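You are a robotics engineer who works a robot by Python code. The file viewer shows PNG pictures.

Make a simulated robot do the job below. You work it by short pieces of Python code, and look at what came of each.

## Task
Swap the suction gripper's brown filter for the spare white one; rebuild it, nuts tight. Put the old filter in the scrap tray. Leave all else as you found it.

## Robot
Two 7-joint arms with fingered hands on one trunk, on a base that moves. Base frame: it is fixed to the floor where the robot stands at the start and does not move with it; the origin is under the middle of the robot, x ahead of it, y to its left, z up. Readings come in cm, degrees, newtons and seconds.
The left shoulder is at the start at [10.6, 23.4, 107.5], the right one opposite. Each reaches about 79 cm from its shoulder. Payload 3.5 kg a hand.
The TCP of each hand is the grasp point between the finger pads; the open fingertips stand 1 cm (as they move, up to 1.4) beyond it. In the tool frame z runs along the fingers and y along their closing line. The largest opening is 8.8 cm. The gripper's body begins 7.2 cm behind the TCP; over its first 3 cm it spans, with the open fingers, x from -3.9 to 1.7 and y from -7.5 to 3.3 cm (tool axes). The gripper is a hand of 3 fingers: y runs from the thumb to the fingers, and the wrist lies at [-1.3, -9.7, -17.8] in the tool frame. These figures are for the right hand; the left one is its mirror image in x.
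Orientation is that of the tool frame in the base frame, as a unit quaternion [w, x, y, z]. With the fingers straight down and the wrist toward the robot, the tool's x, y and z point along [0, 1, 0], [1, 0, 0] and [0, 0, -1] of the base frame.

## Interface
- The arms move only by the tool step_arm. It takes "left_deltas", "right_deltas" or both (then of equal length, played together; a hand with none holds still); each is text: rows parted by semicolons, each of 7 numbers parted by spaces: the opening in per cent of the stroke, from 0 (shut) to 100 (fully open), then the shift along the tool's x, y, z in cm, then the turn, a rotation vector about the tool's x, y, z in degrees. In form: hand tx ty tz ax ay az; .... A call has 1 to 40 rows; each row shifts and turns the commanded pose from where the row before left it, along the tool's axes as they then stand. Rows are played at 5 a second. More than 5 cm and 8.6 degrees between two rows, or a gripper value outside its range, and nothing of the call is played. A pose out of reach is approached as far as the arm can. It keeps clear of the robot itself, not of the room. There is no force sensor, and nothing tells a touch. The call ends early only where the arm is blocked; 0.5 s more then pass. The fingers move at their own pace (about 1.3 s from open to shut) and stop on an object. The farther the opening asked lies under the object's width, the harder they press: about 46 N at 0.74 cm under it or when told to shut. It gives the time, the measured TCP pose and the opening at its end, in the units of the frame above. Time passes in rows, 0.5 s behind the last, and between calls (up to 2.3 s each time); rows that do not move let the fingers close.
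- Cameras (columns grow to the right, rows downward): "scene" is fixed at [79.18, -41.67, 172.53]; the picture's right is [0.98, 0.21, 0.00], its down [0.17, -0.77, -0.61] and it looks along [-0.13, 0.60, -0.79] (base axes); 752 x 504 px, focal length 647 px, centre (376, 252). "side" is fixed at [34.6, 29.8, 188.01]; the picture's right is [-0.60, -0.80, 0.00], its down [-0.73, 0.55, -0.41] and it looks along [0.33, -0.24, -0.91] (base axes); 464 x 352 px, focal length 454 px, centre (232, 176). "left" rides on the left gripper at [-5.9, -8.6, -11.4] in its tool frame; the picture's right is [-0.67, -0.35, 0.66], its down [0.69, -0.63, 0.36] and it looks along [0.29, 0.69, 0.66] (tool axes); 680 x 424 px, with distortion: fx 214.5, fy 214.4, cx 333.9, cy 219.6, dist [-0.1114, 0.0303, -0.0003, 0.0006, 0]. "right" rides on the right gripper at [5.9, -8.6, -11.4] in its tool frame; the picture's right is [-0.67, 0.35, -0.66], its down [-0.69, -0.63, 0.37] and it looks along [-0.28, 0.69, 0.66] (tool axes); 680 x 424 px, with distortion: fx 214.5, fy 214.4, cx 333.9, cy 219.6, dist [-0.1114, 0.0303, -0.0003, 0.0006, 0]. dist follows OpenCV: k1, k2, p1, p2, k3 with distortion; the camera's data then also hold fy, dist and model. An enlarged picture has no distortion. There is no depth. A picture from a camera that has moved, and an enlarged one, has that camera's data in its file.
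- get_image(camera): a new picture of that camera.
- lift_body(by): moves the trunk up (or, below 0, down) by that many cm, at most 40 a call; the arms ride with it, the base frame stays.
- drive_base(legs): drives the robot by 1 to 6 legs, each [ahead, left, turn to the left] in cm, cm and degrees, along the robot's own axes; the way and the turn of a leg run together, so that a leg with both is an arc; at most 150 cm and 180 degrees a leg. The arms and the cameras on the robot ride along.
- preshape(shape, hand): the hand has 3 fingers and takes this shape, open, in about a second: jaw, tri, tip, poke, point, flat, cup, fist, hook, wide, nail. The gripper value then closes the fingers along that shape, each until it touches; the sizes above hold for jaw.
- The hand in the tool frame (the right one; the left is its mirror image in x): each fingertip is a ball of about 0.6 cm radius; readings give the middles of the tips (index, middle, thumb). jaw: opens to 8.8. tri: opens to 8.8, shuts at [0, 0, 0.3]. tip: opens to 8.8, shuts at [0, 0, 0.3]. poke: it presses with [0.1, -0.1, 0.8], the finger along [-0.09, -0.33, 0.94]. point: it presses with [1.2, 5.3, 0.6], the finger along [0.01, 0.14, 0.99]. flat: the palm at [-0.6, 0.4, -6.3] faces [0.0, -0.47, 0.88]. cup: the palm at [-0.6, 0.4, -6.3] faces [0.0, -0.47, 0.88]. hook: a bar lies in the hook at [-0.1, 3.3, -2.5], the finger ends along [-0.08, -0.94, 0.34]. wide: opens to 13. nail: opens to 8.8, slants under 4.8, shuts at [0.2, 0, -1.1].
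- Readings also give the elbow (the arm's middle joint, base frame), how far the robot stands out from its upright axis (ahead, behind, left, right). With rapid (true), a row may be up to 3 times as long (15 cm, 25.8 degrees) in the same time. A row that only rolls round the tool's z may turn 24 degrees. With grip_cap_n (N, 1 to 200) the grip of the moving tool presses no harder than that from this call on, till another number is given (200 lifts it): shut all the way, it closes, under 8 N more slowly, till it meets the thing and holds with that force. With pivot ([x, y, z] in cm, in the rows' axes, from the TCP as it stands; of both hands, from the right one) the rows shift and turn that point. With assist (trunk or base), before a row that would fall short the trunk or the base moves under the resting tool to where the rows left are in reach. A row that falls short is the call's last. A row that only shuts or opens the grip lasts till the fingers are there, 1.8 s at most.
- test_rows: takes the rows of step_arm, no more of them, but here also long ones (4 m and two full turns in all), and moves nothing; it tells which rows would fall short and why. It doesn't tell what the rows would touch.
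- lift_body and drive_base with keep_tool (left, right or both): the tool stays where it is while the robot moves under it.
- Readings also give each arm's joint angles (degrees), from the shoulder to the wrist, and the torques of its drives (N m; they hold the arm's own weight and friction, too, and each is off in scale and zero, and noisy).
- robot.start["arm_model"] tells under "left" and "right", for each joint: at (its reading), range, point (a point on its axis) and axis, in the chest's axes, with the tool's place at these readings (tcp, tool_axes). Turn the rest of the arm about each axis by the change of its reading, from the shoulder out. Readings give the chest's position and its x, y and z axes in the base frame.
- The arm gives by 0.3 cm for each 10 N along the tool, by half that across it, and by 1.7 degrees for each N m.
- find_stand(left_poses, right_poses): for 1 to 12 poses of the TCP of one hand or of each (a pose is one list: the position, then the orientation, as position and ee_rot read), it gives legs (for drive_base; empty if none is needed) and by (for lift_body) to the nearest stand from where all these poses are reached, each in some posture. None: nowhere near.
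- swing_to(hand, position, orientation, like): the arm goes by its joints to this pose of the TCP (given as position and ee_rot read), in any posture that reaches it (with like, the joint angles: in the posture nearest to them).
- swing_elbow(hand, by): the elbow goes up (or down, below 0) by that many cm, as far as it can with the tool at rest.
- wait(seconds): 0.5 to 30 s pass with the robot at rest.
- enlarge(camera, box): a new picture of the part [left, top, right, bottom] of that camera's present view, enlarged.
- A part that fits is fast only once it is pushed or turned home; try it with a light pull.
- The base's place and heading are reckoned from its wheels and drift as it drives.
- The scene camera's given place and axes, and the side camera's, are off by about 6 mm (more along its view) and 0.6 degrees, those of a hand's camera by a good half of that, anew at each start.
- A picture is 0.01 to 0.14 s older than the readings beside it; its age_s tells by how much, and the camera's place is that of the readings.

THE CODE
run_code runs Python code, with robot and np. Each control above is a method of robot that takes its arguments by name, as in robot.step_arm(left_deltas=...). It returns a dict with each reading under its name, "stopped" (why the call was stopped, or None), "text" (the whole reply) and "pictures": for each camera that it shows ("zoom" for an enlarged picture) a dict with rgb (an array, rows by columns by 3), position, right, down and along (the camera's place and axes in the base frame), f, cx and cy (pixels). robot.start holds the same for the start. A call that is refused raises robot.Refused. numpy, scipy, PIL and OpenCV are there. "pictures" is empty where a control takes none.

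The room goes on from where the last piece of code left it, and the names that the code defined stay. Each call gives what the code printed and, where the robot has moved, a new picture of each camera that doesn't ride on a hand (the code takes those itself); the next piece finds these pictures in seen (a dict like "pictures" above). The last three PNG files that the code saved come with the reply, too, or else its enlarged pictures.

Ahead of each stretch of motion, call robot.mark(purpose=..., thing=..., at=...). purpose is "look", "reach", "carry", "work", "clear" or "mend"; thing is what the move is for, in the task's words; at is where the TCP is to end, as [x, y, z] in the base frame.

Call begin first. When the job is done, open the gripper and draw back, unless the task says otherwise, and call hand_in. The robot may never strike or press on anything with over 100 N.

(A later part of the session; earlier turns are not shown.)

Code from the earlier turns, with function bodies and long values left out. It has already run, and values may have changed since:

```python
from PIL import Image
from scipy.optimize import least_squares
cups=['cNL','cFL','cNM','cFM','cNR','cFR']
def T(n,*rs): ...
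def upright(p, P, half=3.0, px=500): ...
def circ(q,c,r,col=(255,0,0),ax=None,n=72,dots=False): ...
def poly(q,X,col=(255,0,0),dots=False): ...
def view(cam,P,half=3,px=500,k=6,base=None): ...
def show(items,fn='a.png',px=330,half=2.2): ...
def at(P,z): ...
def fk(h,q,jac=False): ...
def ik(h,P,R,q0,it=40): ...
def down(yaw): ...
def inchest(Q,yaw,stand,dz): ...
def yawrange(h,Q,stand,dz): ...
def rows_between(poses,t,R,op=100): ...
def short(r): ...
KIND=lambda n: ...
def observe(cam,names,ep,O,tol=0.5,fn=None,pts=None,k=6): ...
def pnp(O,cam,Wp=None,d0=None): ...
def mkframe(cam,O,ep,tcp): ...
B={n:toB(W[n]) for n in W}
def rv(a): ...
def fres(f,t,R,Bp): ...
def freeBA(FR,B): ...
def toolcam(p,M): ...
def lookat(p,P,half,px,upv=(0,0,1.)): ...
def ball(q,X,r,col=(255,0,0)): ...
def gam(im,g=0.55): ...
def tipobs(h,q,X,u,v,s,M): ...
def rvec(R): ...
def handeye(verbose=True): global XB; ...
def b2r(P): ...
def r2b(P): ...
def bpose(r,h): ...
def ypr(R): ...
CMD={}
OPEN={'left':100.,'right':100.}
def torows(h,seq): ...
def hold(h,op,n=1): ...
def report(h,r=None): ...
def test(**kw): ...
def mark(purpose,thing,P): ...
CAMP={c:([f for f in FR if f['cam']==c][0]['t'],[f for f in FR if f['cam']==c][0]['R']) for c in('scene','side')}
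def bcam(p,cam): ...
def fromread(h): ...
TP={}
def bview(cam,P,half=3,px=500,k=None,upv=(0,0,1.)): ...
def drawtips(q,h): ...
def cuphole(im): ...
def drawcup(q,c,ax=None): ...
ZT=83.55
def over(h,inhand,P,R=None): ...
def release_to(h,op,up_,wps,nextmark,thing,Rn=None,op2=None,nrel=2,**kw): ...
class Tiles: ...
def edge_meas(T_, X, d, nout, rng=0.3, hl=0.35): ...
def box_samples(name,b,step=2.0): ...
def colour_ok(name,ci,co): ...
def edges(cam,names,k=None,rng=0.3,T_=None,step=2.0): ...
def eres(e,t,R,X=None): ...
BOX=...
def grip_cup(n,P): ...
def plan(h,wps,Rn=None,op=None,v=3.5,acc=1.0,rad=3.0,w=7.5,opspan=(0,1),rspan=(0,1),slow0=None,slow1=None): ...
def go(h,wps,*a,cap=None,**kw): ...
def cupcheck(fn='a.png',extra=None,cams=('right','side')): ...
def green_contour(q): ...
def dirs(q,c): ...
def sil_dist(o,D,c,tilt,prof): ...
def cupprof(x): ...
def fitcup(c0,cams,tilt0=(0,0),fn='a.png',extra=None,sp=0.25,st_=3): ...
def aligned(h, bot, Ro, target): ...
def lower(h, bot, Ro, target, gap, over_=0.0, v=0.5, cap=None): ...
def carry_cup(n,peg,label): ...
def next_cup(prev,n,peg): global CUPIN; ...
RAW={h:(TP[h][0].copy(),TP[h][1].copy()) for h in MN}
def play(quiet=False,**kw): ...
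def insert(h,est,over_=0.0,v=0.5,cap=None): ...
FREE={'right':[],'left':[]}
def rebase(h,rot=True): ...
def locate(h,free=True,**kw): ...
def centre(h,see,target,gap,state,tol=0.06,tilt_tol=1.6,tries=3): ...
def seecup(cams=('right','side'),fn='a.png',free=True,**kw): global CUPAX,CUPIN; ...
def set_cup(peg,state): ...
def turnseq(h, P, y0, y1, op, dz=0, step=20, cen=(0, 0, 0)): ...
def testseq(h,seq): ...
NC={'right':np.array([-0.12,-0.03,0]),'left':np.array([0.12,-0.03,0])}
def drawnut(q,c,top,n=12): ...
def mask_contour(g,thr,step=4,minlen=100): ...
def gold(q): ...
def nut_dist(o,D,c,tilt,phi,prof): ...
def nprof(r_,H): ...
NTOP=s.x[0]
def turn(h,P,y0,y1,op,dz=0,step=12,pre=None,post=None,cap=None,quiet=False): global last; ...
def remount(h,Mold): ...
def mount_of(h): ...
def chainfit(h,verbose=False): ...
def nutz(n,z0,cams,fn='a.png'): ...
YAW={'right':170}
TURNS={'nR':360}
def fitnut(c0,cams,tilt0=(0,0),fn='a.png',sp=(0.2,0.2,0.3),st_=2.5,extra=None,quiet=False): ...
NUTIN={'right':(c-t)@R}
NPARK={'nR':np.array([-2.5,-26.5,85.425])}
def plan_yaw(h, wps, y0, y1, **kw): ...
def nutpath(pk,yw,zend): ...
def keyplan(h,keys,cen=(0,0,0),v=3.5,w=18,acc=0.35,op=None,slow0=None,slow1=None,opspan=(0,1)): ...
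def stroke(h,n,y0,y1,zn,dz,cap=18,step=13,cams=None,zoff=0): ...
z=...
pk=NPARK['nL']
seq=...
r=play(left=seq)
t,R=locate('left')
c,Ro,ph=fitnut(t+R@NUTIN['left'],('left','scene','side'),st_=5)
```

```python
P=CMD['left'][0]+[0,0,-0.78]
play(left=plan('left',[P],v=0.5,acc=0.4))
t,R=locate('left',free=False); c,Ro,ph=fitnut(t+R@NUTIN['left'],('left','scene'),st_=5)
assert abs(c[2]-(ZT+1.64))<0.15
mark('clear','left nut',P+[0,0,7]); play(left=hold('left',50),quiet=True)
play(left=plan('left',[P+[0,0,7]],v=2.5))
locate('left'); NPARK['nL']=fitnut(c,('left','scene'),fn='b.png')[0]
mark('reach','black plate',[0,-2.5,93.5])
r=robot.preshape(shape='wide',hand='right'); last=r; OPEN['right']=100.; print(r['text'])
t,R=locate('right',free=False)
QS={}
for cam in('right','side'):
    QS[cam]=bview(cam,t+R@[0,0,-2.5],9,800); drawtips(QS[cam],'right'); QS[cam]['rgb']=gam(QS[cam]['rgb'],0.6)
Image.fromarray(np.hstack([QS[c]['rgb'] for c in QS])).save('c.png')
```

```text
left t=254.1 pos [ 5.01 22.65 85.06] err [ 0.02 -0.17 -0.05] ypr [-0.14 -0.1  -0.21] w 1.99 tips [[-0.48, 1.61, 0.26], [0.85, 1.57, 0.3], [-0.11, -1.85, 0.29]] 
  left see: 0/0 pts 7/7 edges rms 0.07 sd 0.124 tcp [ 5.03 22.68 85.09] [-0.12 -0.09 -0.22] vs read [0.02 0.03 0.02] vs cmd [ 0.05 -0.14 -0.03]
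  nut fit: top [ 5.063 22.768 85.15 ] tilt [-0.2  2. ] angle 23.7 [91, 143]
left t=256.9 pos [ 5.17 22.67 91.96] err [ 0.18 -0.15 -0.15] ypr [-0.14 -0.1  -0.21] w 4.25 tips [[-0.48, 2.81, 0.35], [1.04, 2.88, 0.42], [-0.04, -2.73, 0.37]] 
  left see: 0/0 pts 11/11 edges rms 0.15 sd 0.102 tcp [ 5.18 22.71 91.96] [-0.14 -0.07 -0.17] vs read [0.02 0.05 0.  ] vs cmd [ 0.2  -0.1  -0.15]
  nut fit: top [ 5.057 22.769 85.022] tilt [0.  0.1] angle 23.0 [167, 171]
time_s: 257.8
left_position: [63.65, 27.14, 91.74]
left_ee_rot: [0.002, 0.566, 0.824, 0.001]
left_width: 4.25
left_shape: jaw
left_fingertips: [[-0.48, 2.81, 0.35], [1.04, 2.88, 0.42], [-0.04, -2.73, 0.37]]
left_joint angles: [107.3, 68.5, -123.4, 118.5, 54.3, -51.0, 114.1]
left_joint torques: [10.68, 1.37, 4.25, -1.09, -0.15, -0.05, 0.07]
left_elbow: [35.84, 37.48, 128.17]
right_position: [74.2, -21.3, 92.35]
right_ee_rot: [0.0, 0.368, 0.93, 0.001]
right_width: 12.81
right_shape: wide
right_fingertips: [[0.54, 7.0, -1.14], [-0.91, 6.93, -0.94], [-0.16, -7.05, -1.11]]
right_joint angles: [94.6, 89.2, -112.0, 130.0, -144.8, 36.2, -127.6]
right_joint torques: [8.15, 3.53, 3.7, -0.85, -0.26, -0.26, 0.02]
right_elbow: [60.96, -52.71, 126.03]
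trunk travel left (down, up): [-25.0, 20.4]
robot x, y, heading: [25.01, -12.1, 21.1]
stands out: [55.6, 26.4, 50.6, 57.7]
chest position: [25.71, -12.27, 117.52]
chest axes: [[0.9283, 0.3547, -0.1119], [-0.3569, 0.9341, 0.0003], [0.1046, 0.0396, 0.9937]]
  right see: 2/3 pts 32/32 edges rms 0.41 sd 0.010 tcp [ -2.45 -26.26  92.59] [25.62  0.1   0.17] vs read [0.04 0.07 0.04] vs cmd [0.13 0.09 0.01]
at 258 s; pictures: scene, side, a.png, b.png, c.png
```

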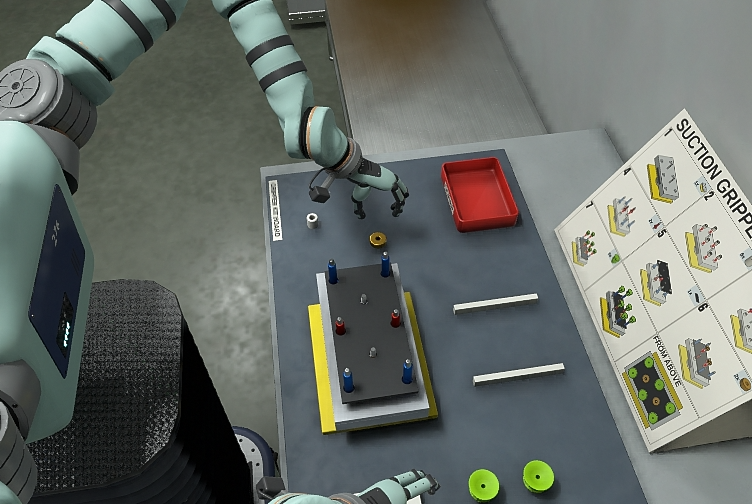

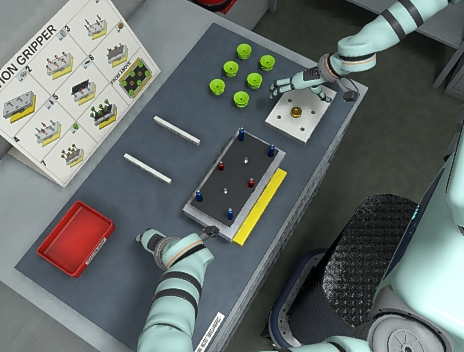

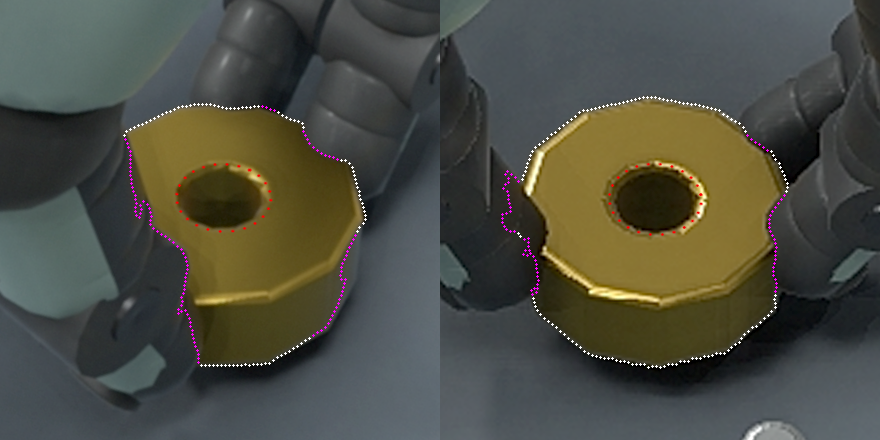

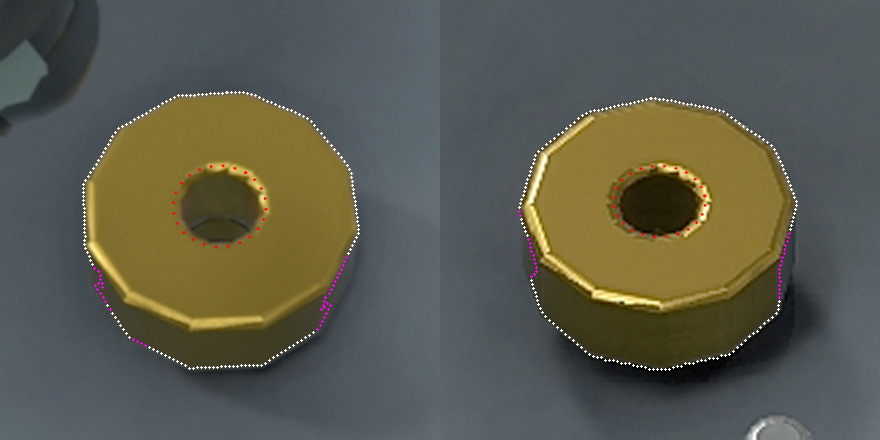

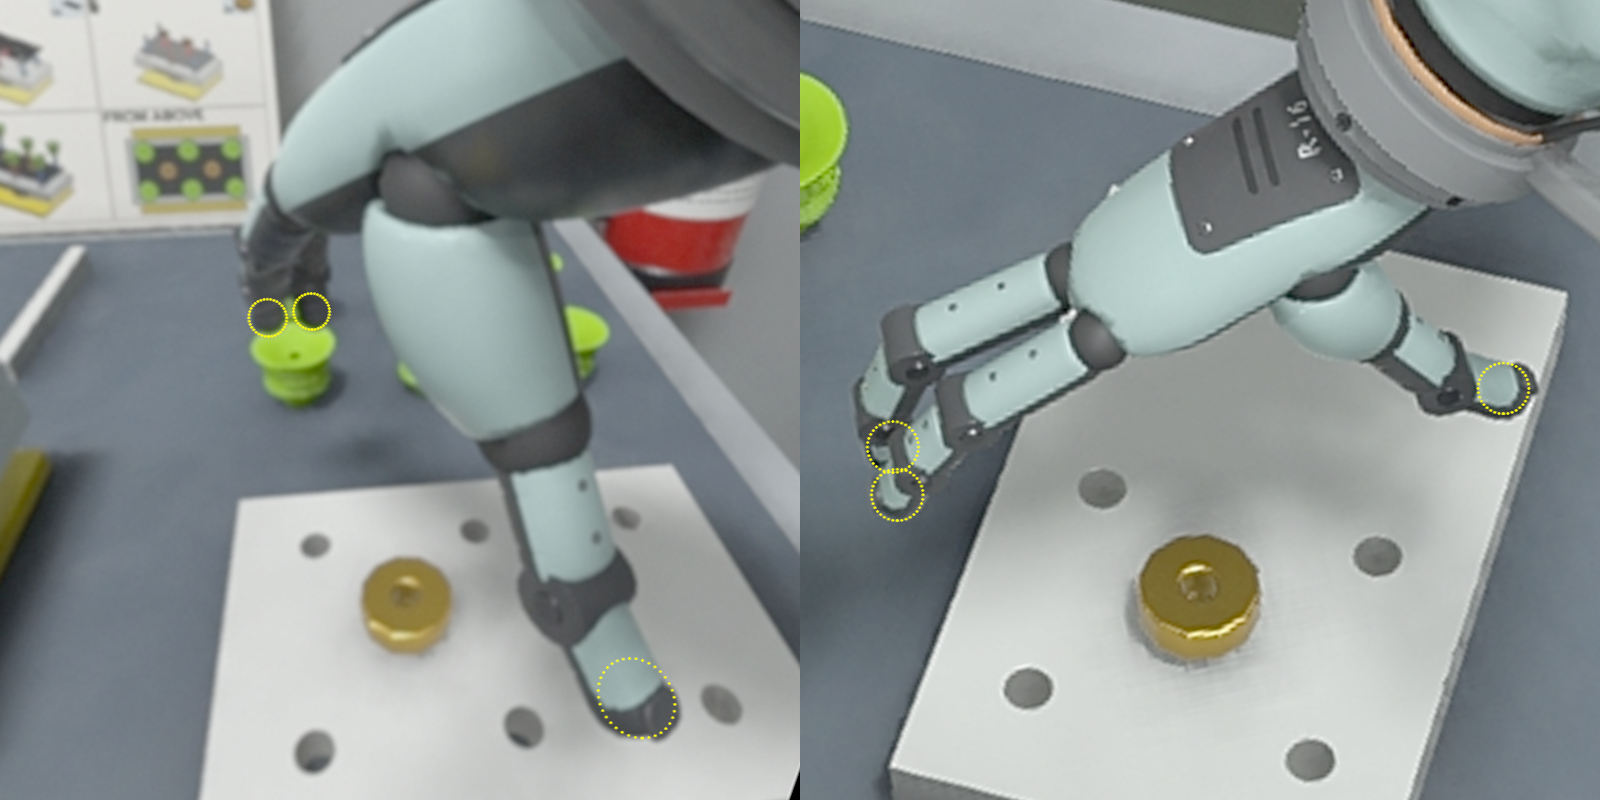

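```python
ZM=83.42
rebase('right')
seq=keyplan('right',[(0,0,0,25),(-2,-24,98,18),(-0.7,-15,101.5,6),(0,-5,101.5,0),(0,-2.6,99,0),(0,-2.5,96,0)],op=87,v=3.5,opspan=(0.1,0.6))
print(len(seq),testseq('right',seq+[(87,seq[-1][1]-[0,0,3.3],seq[-1][2])])[:200])
r=play(right=seq); print(r['right_joint angles'])
t,R=locate('right')
QS={}
for cam in('right','side','scene'):
    QS[cam]=bview(cam,t+R@[0,0,-1.5],8,640); drawtips(QS[cam],'right'); QS[cam]['rgb']=gam(QS[cam]['rgb'],0.6)
Image.fromarray(np.hstack([QS[c]['rgb'] for c in QS])).save('c.png')
```

```text
13 every row is in reach
right t=261.4 pos [-0.03 -2.47 96.13] err [-0.03  0.03  0.13] ypr [ 0.59  0.09 -0.08] w 11.27 tips [[0.61, 6.23, -0.52], [-0.85, 6.15, -0.37], [0.04, -6.33, -0.66]] 
[108.6, 39.1, -101.6, 118.1, -148.8, 84.3, -91.8]
  right see: 2/2 pts 32/33 edges rms 0.72 sd 0.012 tcp [-0.01 -2.52 96.06] [0.58 0.18 0.01] vs read [ 0.02 -0.05 -0.07] vs cmd [-0.01 -0.02  0.06]
at 261 s; pictures: scene, side, c.png
```

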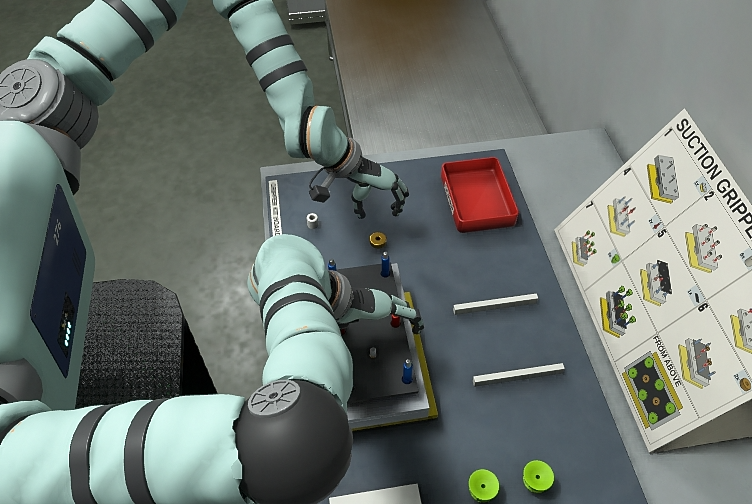

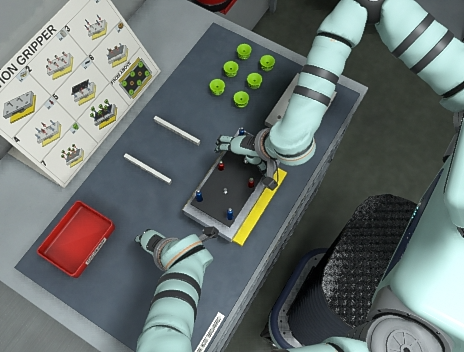

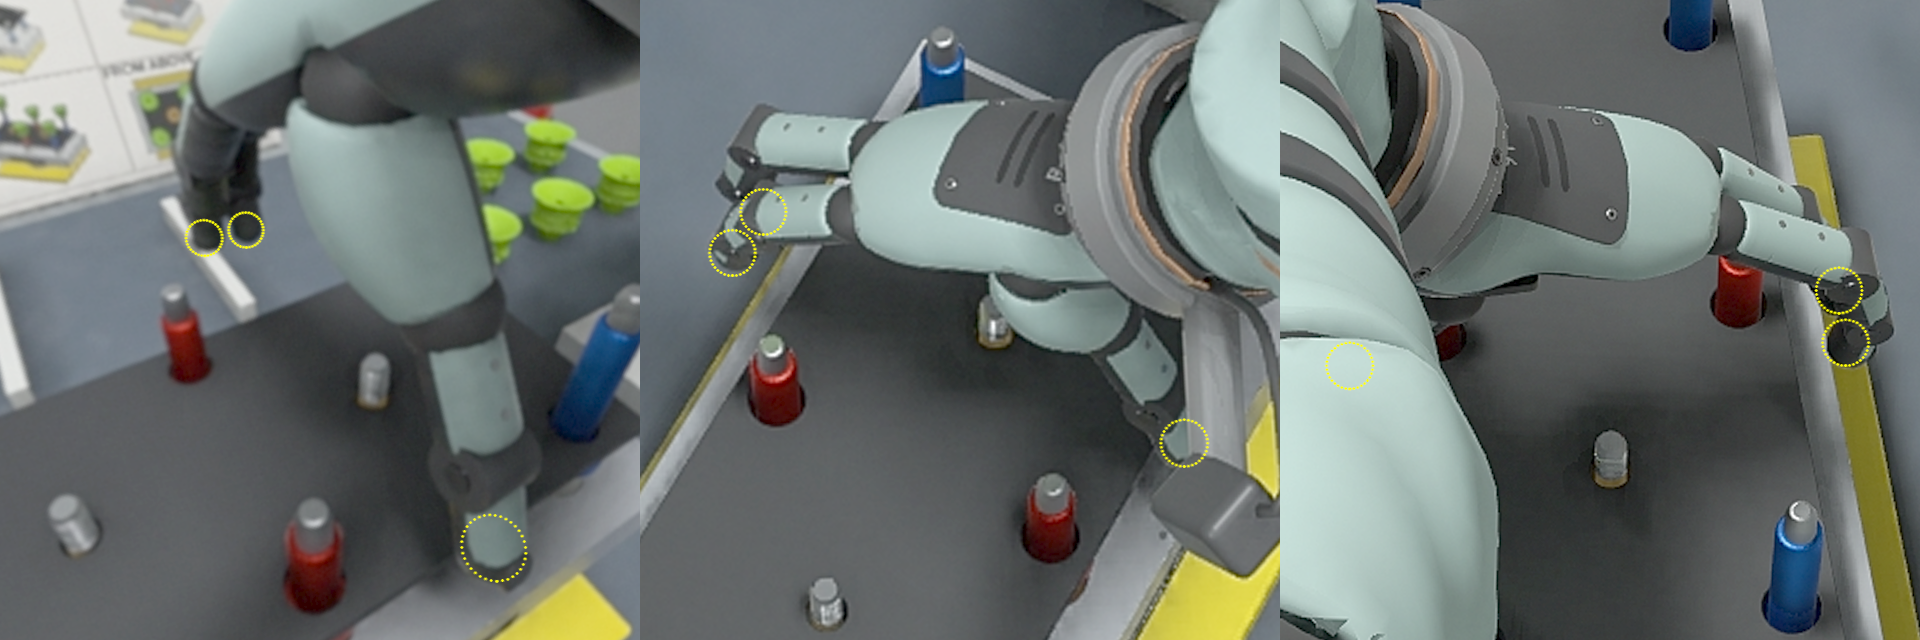

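```python
t,R=TP['right']; QS={}
for cam in('right','side'):
    QS[cam]=bview(cam,t+R@[0,-5.5,-1.8],3,600); drawtips(QS[cam],'right'); QS[cam]['rgb']=gam(QS[cam]['rgb'],0.55)
    for y in(-4,-4.5,-5,-5.5,-6):
        poly(QS[cam],[t+R@[0.8,y,z] for z in(-1,-1.5,-2,-2.5,-3)],(255,0,0) if y!=-5 else (0,255,255),dots=True)
locate('left',free=False,quiet=True)
QS['left']=bview('left',t+R@[0,0,-2],8,600); drawtips(QS['left'],'right'); QS['left']['rgb']=gam(QS['left']['rgb'],.6)
Image.fromarray(np.hstack([QS[c]['rgb'] for c in QS])).save('c.png')
```

```text
at 261 s; pictures: c.png
```

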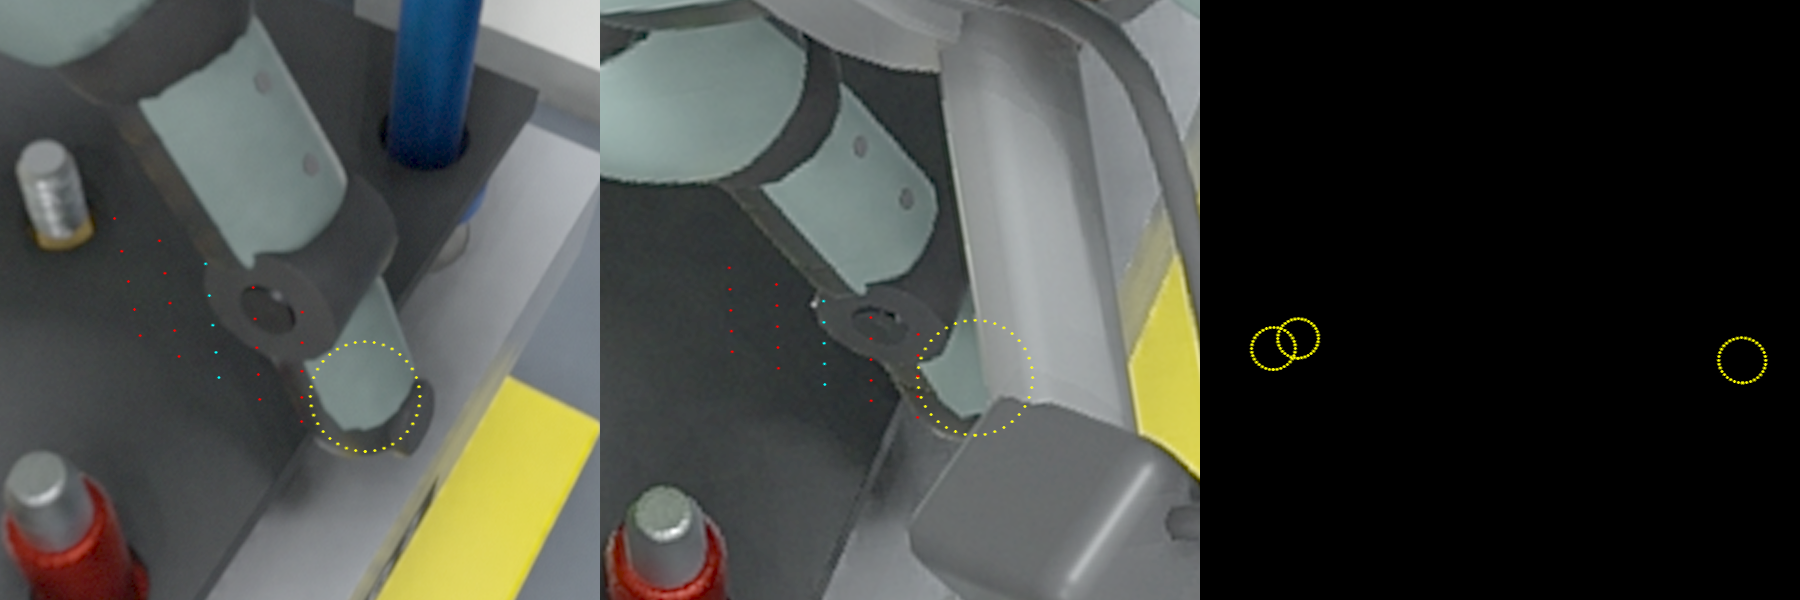

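```python
rebase('right'); PIT=rv(np.radians([0,-1.0,0])); Rg=PIT@down(-0.3); G=np.array([0.0,-2.5,92.88])
seq=plan('right',[G],Rg,v=1.2,acc=0.6)
play(right=seq); t,R=locate('right'); print([(t+R@np.array(T_)).round(2) for T_ in last['right_fingertips']])
assert abs(t[2]-G[2])<0.2
play(right=hold('right',60),grip_cap_n=30)
EBOX=[b for b in BOX if b!='plate']
t,R=locate('right',free=False); print([(t+R@np.array(T_)).round(2) for T_ in last['right_fingertips']])
def plate_outline(q,c,Rp,col=(255,0,0)):
    X=np.array([[-5.2,-11,0],[5.2,-11,0],[5.2,11,0],[-5.2,11,0],[-5.2,-11,0]]); pts=np.vstack([np.linspace(X[i],X[i+1],30) for i in range(4)])
    poly(q,c+pts@Rp.T,col,dots=True)
ims=[]
for cam,Pt,hf in(('right',t+R@[0,-5.5,-.5],3),('right',t+R@[0,5.5,-.8],3),('scene',t+R@[0,5.5,-.8],3)):
    q=bview(cam,Pt,hf,560); drawtips(q,'right'); q['rgb']=gam(q['rgb'],.55); plate_outline(q,np.array([0,0,93.39]),np.eye(3)); ims.append(q['rgb'])
Image.fromarray(np.hstack(ims)).save('c.png')
```

```text
right t=262.6 pos [-0.14 -2.56 92.88] err [-0.14 -0.06  0.  ] ypr [ 0.18 -0.19 -0.69] w 11.27 tips [[0.61, 6.23, -0.52], [-0.85, 6.15, -0.37], [0.04, -6.33, -0.66]] 
  right see: 1/2 pts 24/26 edges rms 0.44 sd 0.011 tcp [-0.07 -2.47 92.89] [ 0.03 -0.08 -0.68] vs read [0.07 0.09 0.01] vs cmd [-0.07  0.03  0.01]
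[array([ 6.15, -1.85, 93.48]), array([ 6.07, -3.31, 93.33]), array([-6.41, -2.43, 93.47])]
right t=263.9 pos [ 0.06 -2.41 93.01] err [0.06 0.09 0.13] ypr [ 0.11 -0.02 -1.14] w 9.78 tips [[0.49, 5.47, -0.15], [-1.04, 5.59, -0.09], [0.07, -5.63, -0.18]] 
  right see: 1/2 pts 14/15 edges rms 0.13 sd 0.016 tcp [-0.07 -2.45 93.03] [ 0.13 -0.06 -1.03] vs read [-0.12 -0.04  0.01] vs cmd [-0.07  0.05  0.15]
[array([ 5.4 , -1.95, 93.27]), array([ 5.52, -3.48, 93.22]), array([-5.7 , -2.39, 93.11])]
at 264 s; pictures: scene, side, c.png
```

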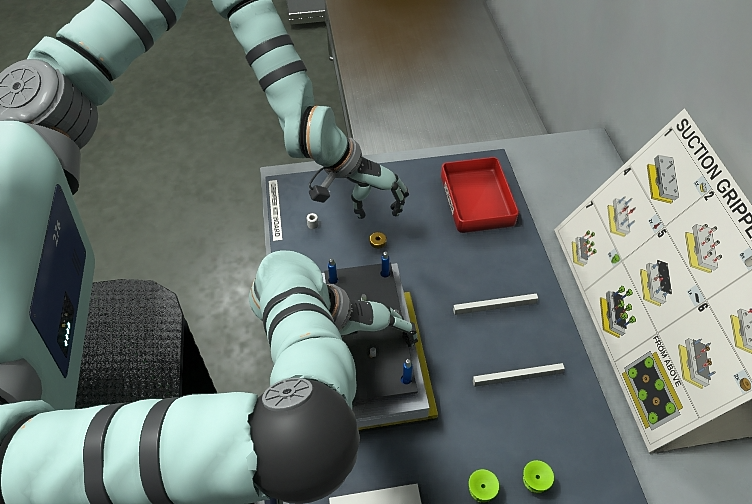

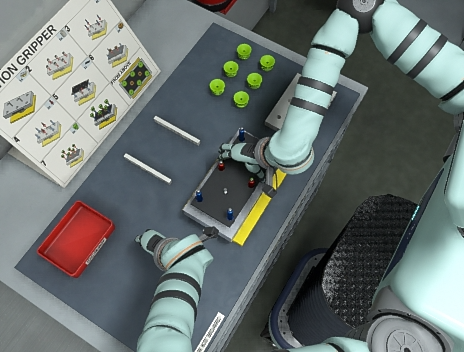

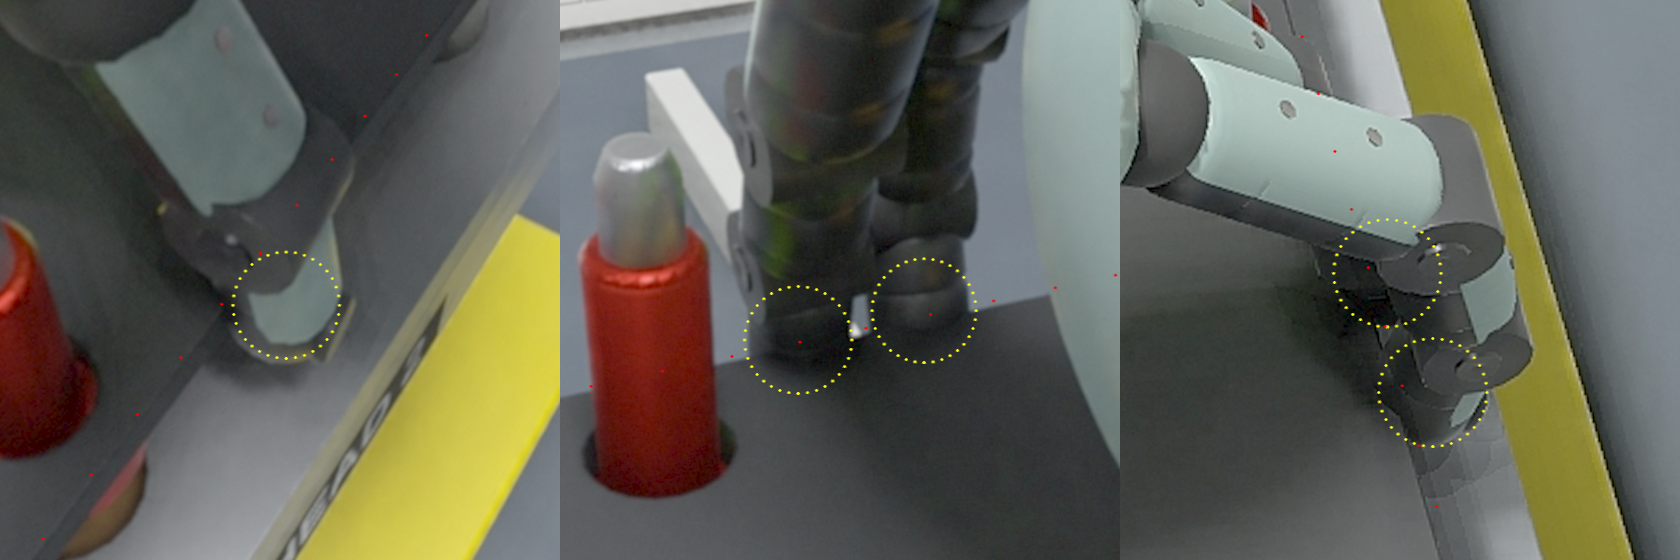

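```python
PTH=0.4
def fitplate(c0,R0,cams,fn='a.png',rngs=(0.5,0.2),quiet=False):
    TT={cam:Tiles(cam,5 if cam in('scene','side') else 3.4) for cam in cams}; x=np.zeros(6)
    for rng in rngs:
        c,Rp=c0+x[:3],rv(np.radians(x[3:]))@R0; E=[]
        for cam in cams:
            o=CAMP[cam][0]
            for nm,side,s,X,d,nout in box_samples('plate',[-5.2,5.2,-11,11,0],1.5):
                vis=np.dot(o-c-Rp@X,Rp@nout)/np.linalg.norm(o-c)
                if vis>0: X=X-[0,0,PTH]
                m=edge_meas(TT[cam],c+Rp@X,Rp@d,Rp@nout,rng)
                if m is None: continue
                ci,co=m[2],m[3]
                if (ci.max()-ci.min())>0.25*ci.max()+3 or ci.mean()>co.mean()*0.93 or co[1]>1.12*max(co[2],co[0]): continue
                E.append(dict(cam=cam,side=side,Xl=X,dl=d,x=m[0],sig=m[1],top=vis<=0))
        def res(x,fs):
            c,Rp=c0+x[:3],rv(np.radians(x[3:]))@R0
            e=np.array([eres(dict(e,d=Rp@e['dl']),*CAMP[e['cam']],X=c+Rp@e['Xl'])/(0.7 if e['top'] else 1.4) for e in E])
            return np.concatenate([np.sign(e)*fs*np.sqrt(np.log1p((e/fs)**2)),x[:3]/0.5,x[3:]/4])
        for fs in(10,3,1): s=least_squares(res,x,args=(fs,)); x=s.x
    c,Rp=c0+x[:3],rv(np.radians(x[3:]))@R0; sd=np.sqrt(np.diag(np.linalg.inv(s.jac.T@s.jac))); ok=np.abs(s.fun[:-6])<1.4
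    if not quiet:
        cnt={}
        for e,g in zip(E,ok): k=(e['cam'][:2],e['side']); cnt[k]=cnt.get(k,0)+int(g)
        print('  plate',c.round(2),'rot',np.degrees(rvec(Rp)).round(2),'sd',sd.round(2),'%d/%d'%(ok.sum(),len(E)),cnt)
    ims=[]
    for cam in cams:
        q=bview(cam,c,13 if cam in('scene','side') else 11,600); q['rgb']=gam(q['rgb'],.6); plate_outline(q,c,Rp)
        for hx,hy,hr in HOLES:
            tt=np.linspace(0,2*np.pi,13); poly(q,c+np.stack([hx+hr*np.cos(tt),hy+hr*np.sin(tt),0*tt],1)@Rp.T,(0,255,255),dots=True)
        ims.append(q['rgb'])
    Image.fromarray(np.hstack(ims)).save(fn)
    return c,Rp
HOLES=[(u,v,0.75) for u in(-4,4) for v in(-9,0,9)]+[(0,4.5,.55),(0,-4.5,.55)]
pc,pR=fitplate(np.array([0,0,93.39]),np.eye(3),('right','scene','side'),fn='b.png')
t,R=TP['right']; PLIN=((pc-t)@R,R.T@pR)
mark('carry','black plate',[21.7,-2.5,85])
play(right=plan('right',[CMD['right'][0]+[0,0,1.0]],v=0.35,acc=0.3)); print(last['right_joint torques'])
t,R=locate('right'); print([(t+R@np.array(T_)).round(2) for T_ in last['right_fingertips']])
pc,pR=fitplate(t+R@PLIN[0],R@PLIN[1],('right','scene','side'))
```

```text
plate [-0.08  0.02 93.38] rot [-0.07 -0.09 -0.35] sd [0.01 0.02 0.01 0.14 0.12 0.06] 39/39 {('ri', 0): 6, ('ri', 1): 6, ('ri', 2): 3, ('ri', 3): 5, ('sc', 0): 1, ('sc', 1): 3, ('sc', 3): 5, ('si', 0): 8, ('si', 1): 2}
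right t=265.2 pos [-0.05 -2.57 93.88] err [-0.05 -0.07  0.  ] ypr [ 0.02 -0.12 -0.79] w 9.56 tips [[0.49, 5.47, -0.15], [-0.94, 5.64, 0.01], [0.06, -5.43, -0.04]] 
[12.33, 4.61, 4.2, -1.4, -0.52, 0.14, 0.06]
  right see: 1/1 pts 14/15 edges rms 0.10 sd 0.016 tcp [-0.02 -2.55 93.94] [ 0.07 -0.12 -0.71] vs read [0.03 0.02 0.06] vs cmd [-0.02 -0.05  0.06]
[array([ 5.45, -2.06, 94.16]), array([ 5.62, -3.49, 94.  ]), array([-5.45, -2.5 , 93.92])]
  plate [ 0.04 -0.04 94.  ] rot [-3.53 -0.3  -0.52] sd [0.01 0.02 0.01 0.13 0.11 0.06] 39/41 {('ri', 0): 8, ('ri', 1): 7, ('ri', 2): 3, ('ri', 3): 5, ('sc', 0): 1, ('sc', 1): 3, ('sc', 3): 5, ('si', 0): 5, ('si', 1): 2}
at 265 s; pictures: scene, side, b.png, a.png
```

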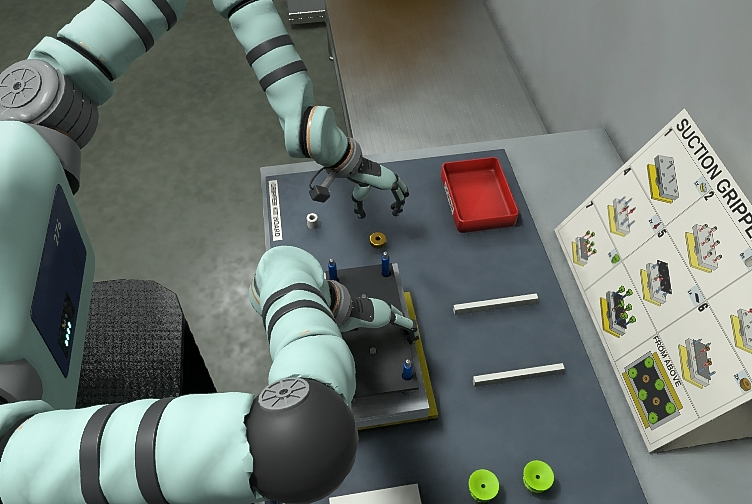

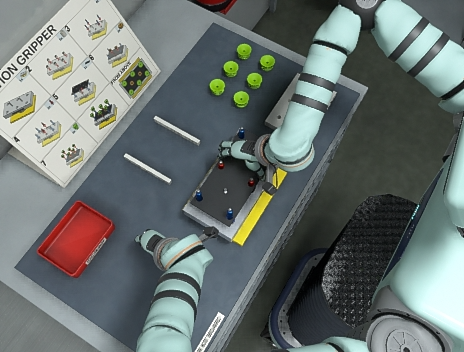

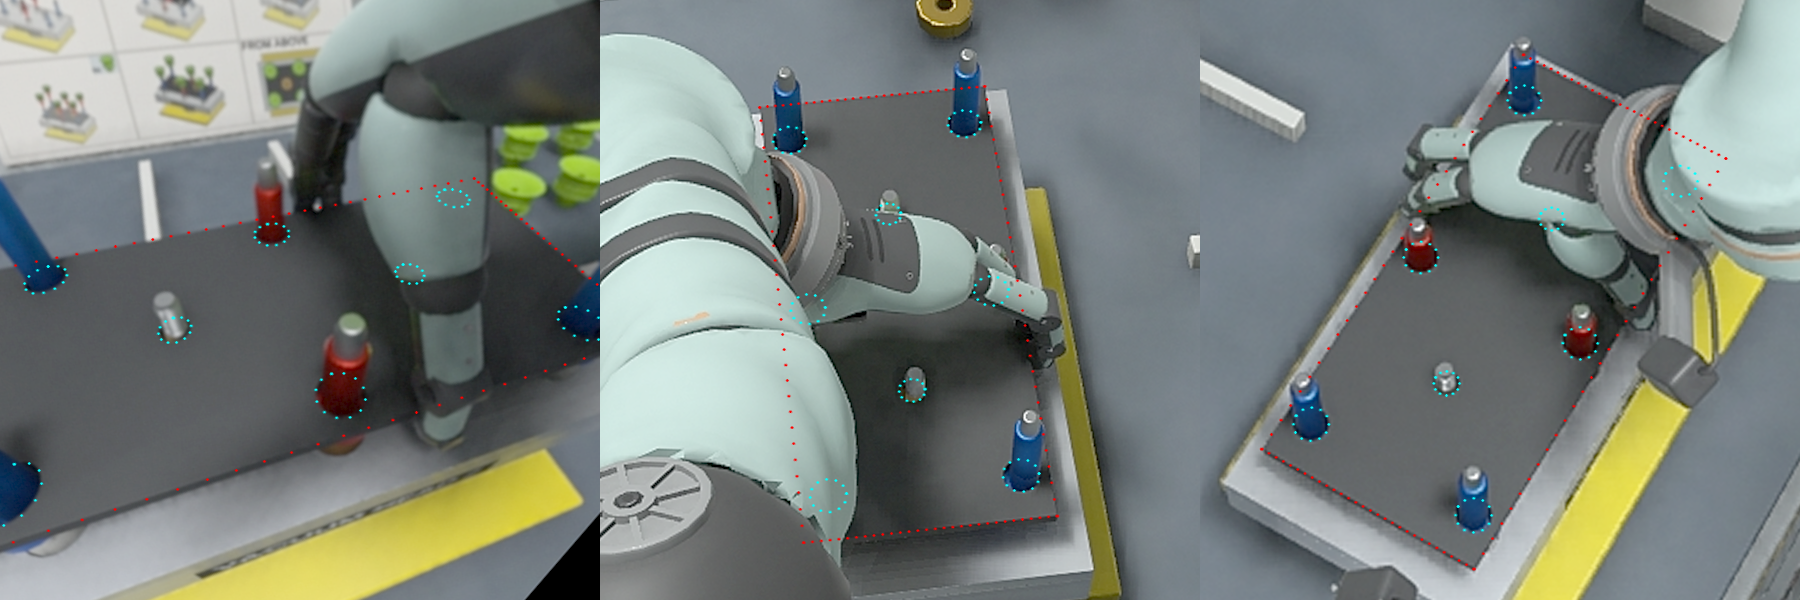

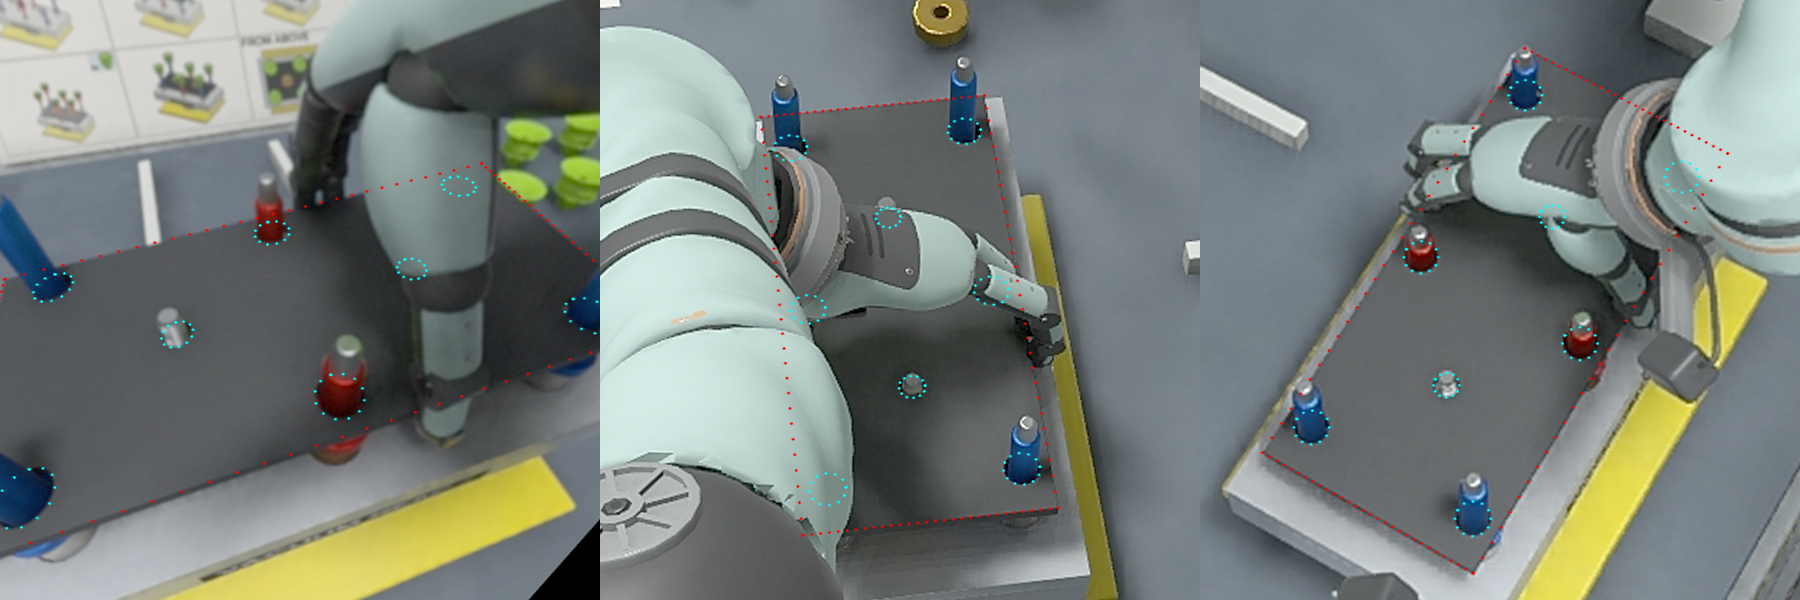

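```python
def plate_to(pc,pR,ct,Rt=np.eye(3)):
    # commanded hand pose that brings the held plate from (pc,pR) to (ct,Rt)
    Rc=Rt@pR.T; t,R=TP['right']
    return np.array(ct,float)+Rc@(t-pc),Rc@R
t,R=TP['right']; PLIN=((pc-t)@R,R.T@pR); rebase('right')
P,Rn=plate_to(pc,pR,[0,0,94.7]); Rn=Rn@TP['right'][1].T@CMD['right'][1]
play(right=plan('right',[P],Rn,v=0.3,acc=0.3,w=1.2)); print(last['right_joint torques'])
t,R=locate('right'); print([(t+R@np.array(T_)).round(2) for T_ in last['right_fingertips']])
pc,pR=fitplate(t+R@PLIN[0],R@PLIN[1],('right','scene','side'),rngs=(0.7,0.3,0.2)); print('in hand',((pc-t)@R).round(2),PLIN[0].round(2),np.degrees(rvec(pR@(R@PLIN[1]).T)).round(2))
```

```text
right t=266.7 pos [-0.98 -2.38 94.69] err [-0.95  0.12  0.2 ] ypr [ 0.92  3.59 -0.77] w 5.71 tips [[0.37, 2.56, 0.53], [-0.92, 3.18, 0.3], [-0.07, -4.32, 0.41]] 
[12.95, 10.9, 2.99, -11.45, -2.12, 0.49, 0.12]
  right see: 2/3 pts 14/16 edges rms 0.37 sd 0.021 tcp [-0.86 -2.45 94.77] [ 0.95  3.5  -0.79] vs read [ 0.12 -0.06  0.07] vs cmd [-0.83  0.06  0.28]
[array([ 1.7, -2. , 94.3]), array([ 2.33, -3.29, 94.46]), array([-5.18, -2.56, 94.29])]
  plate [ 0.18 -0.15 93.96] rot [0.49 6.75 0.14] sd [0.01 0.02 0.01 0.1  0.13 0.06] 49/52 {('ri', 0): 4, ('ri', 1): 6, ('ri', 2): 3, ('ri', 3): 5, ('sc', 0): 3, ('sc', 1): 4, ('sc', 2): 4, ('sc', 3): 5, ('si', 0): 7, ('si', 1): 4, ('si', 2): 2, ('si', 3): 2}
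in hand [2.23 1.07 0.96] [ 2.51  0.06 -0.06] [ 0.37  7.11 -0.24]
at 267 s; pictures: scene, side, a.png
```

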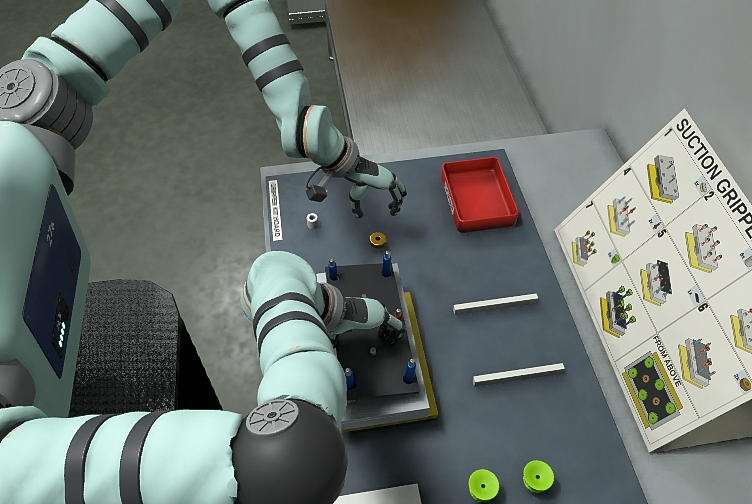

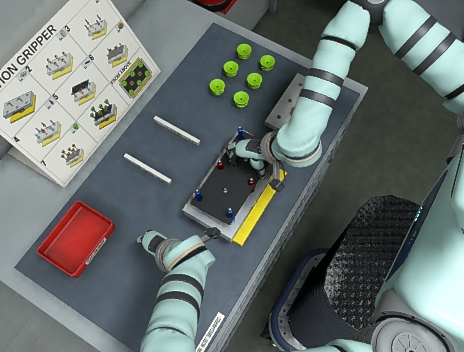

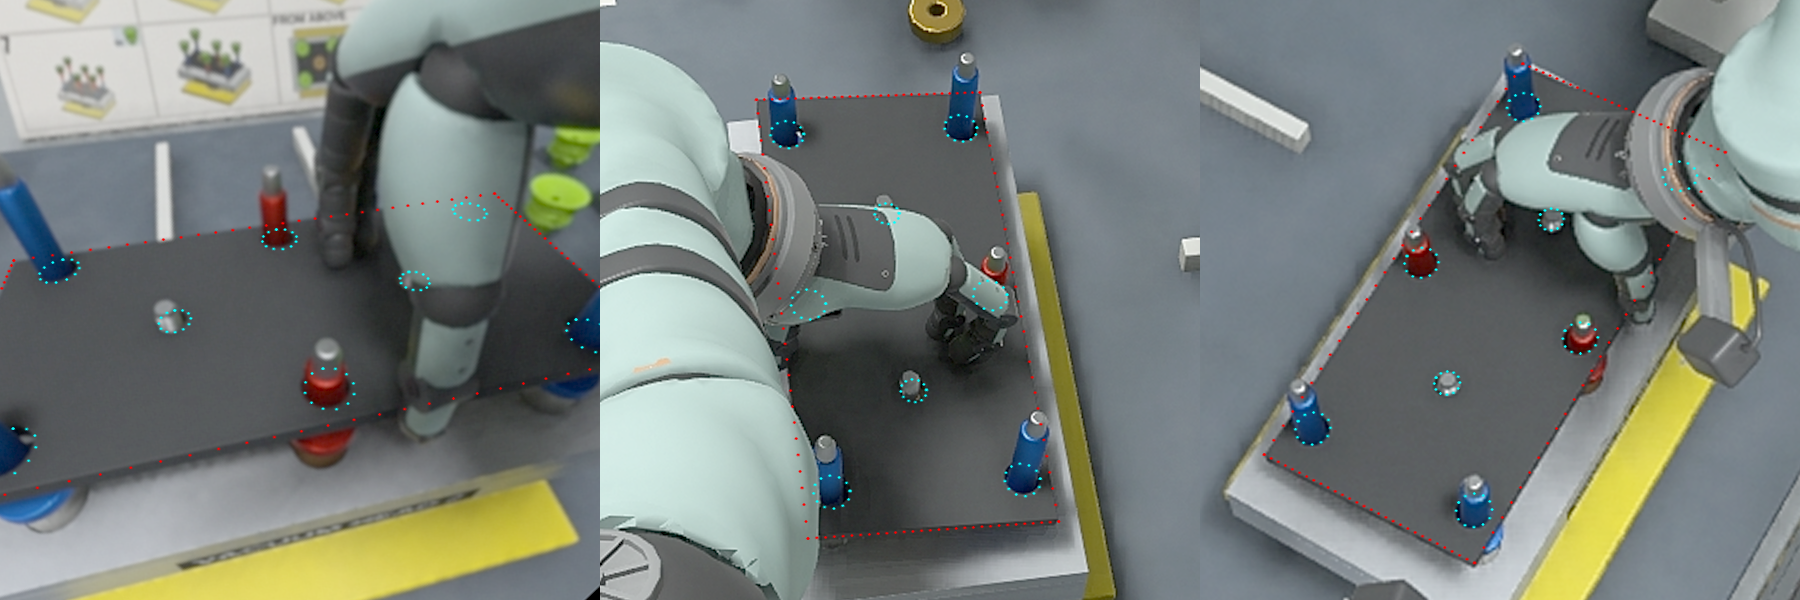

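```python
mark('mend','black plate',CMD['right'][0])
play(right=[(o,CMD['right'][0].copy(),CMD['right'][1].copy()) for o in(70,78,84,88)])
print(last['right_joint torques'])
t,R=locate('right',free=False); print([(t+R@np.array(T_)).round(2) for T_ in last['right_fingertips']])
pc,pR=fitplate(np.array([0,0,93.39]),np.eye(3),('right','scene','side'),rngs=(0.7,0.3,0.2))
STEM={n:at(B[n],B[n][2]-1.82) for n in cups}
def drawstem(q,n):
    c=B[n]; circ(q,c-[0,0,2.82],0.6,dots=True,n=24); circ(q,c-[0,0,1.82],0.25,dots=True,n=14,col=(255,255,0))
ims=[]
for cam in('scene','side'):
    row=[]
    for n in cups:
        q=bview(cam,B[n]-[0,0,4],2.6,260); q['rgb']=gam(q['rgb'],.7); drawstem(q,n); row.append(q['rgb'])
    ims.append(np.hstack(row))
Image.fromarray(np.vstack(ims)).save('b.png')
```

```text
right t=268.8 pos [-0.11 -2.62 94.44] err [-0.07 -0.11 -0.05] ypr [ 0.92  3.53 -0.67] w 11.39 tips [[0.55, 6.21, -0.49], [-0.9, 6.32, -0.45], [0.01, -6.39, -0.74]] 
[11.88, 4.65, 4.02, -1.34, -0.37, -0.01, 0.03]
  right see: 2/3 pts 13/15 edges rms 0.29 sd 0.017 tcp [ 0.   -2.5  94.53] [ 0.78  3.43 -0.63] vs read [0.11 0.12 0.08] vs cmd [0.04 0.01 0.04]
[array([ 6.2 , -1.89, 95.12]), array([ 6.33, -3.34, 94.99]), array([-6.4 , -2.62, 95.2 ])]
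  plate [ 0.12 -0.07 93.35] rot [ 0.02 -0.12 -0.07] sd [0.01 0.02 0.01 0.14 0.11 0.07] 51/53 {('ri', 0): 11, ('ri', 1): 9, ('ri', 2): 4, ('ri', 3): 6, ('sc', 0): 1, ('sc', 1): 4, ('sc', 3): 5, ('si', 0): 7, ('si', 1): 4}
at 269 s; pictures: scene, side, a.png, b.png
```

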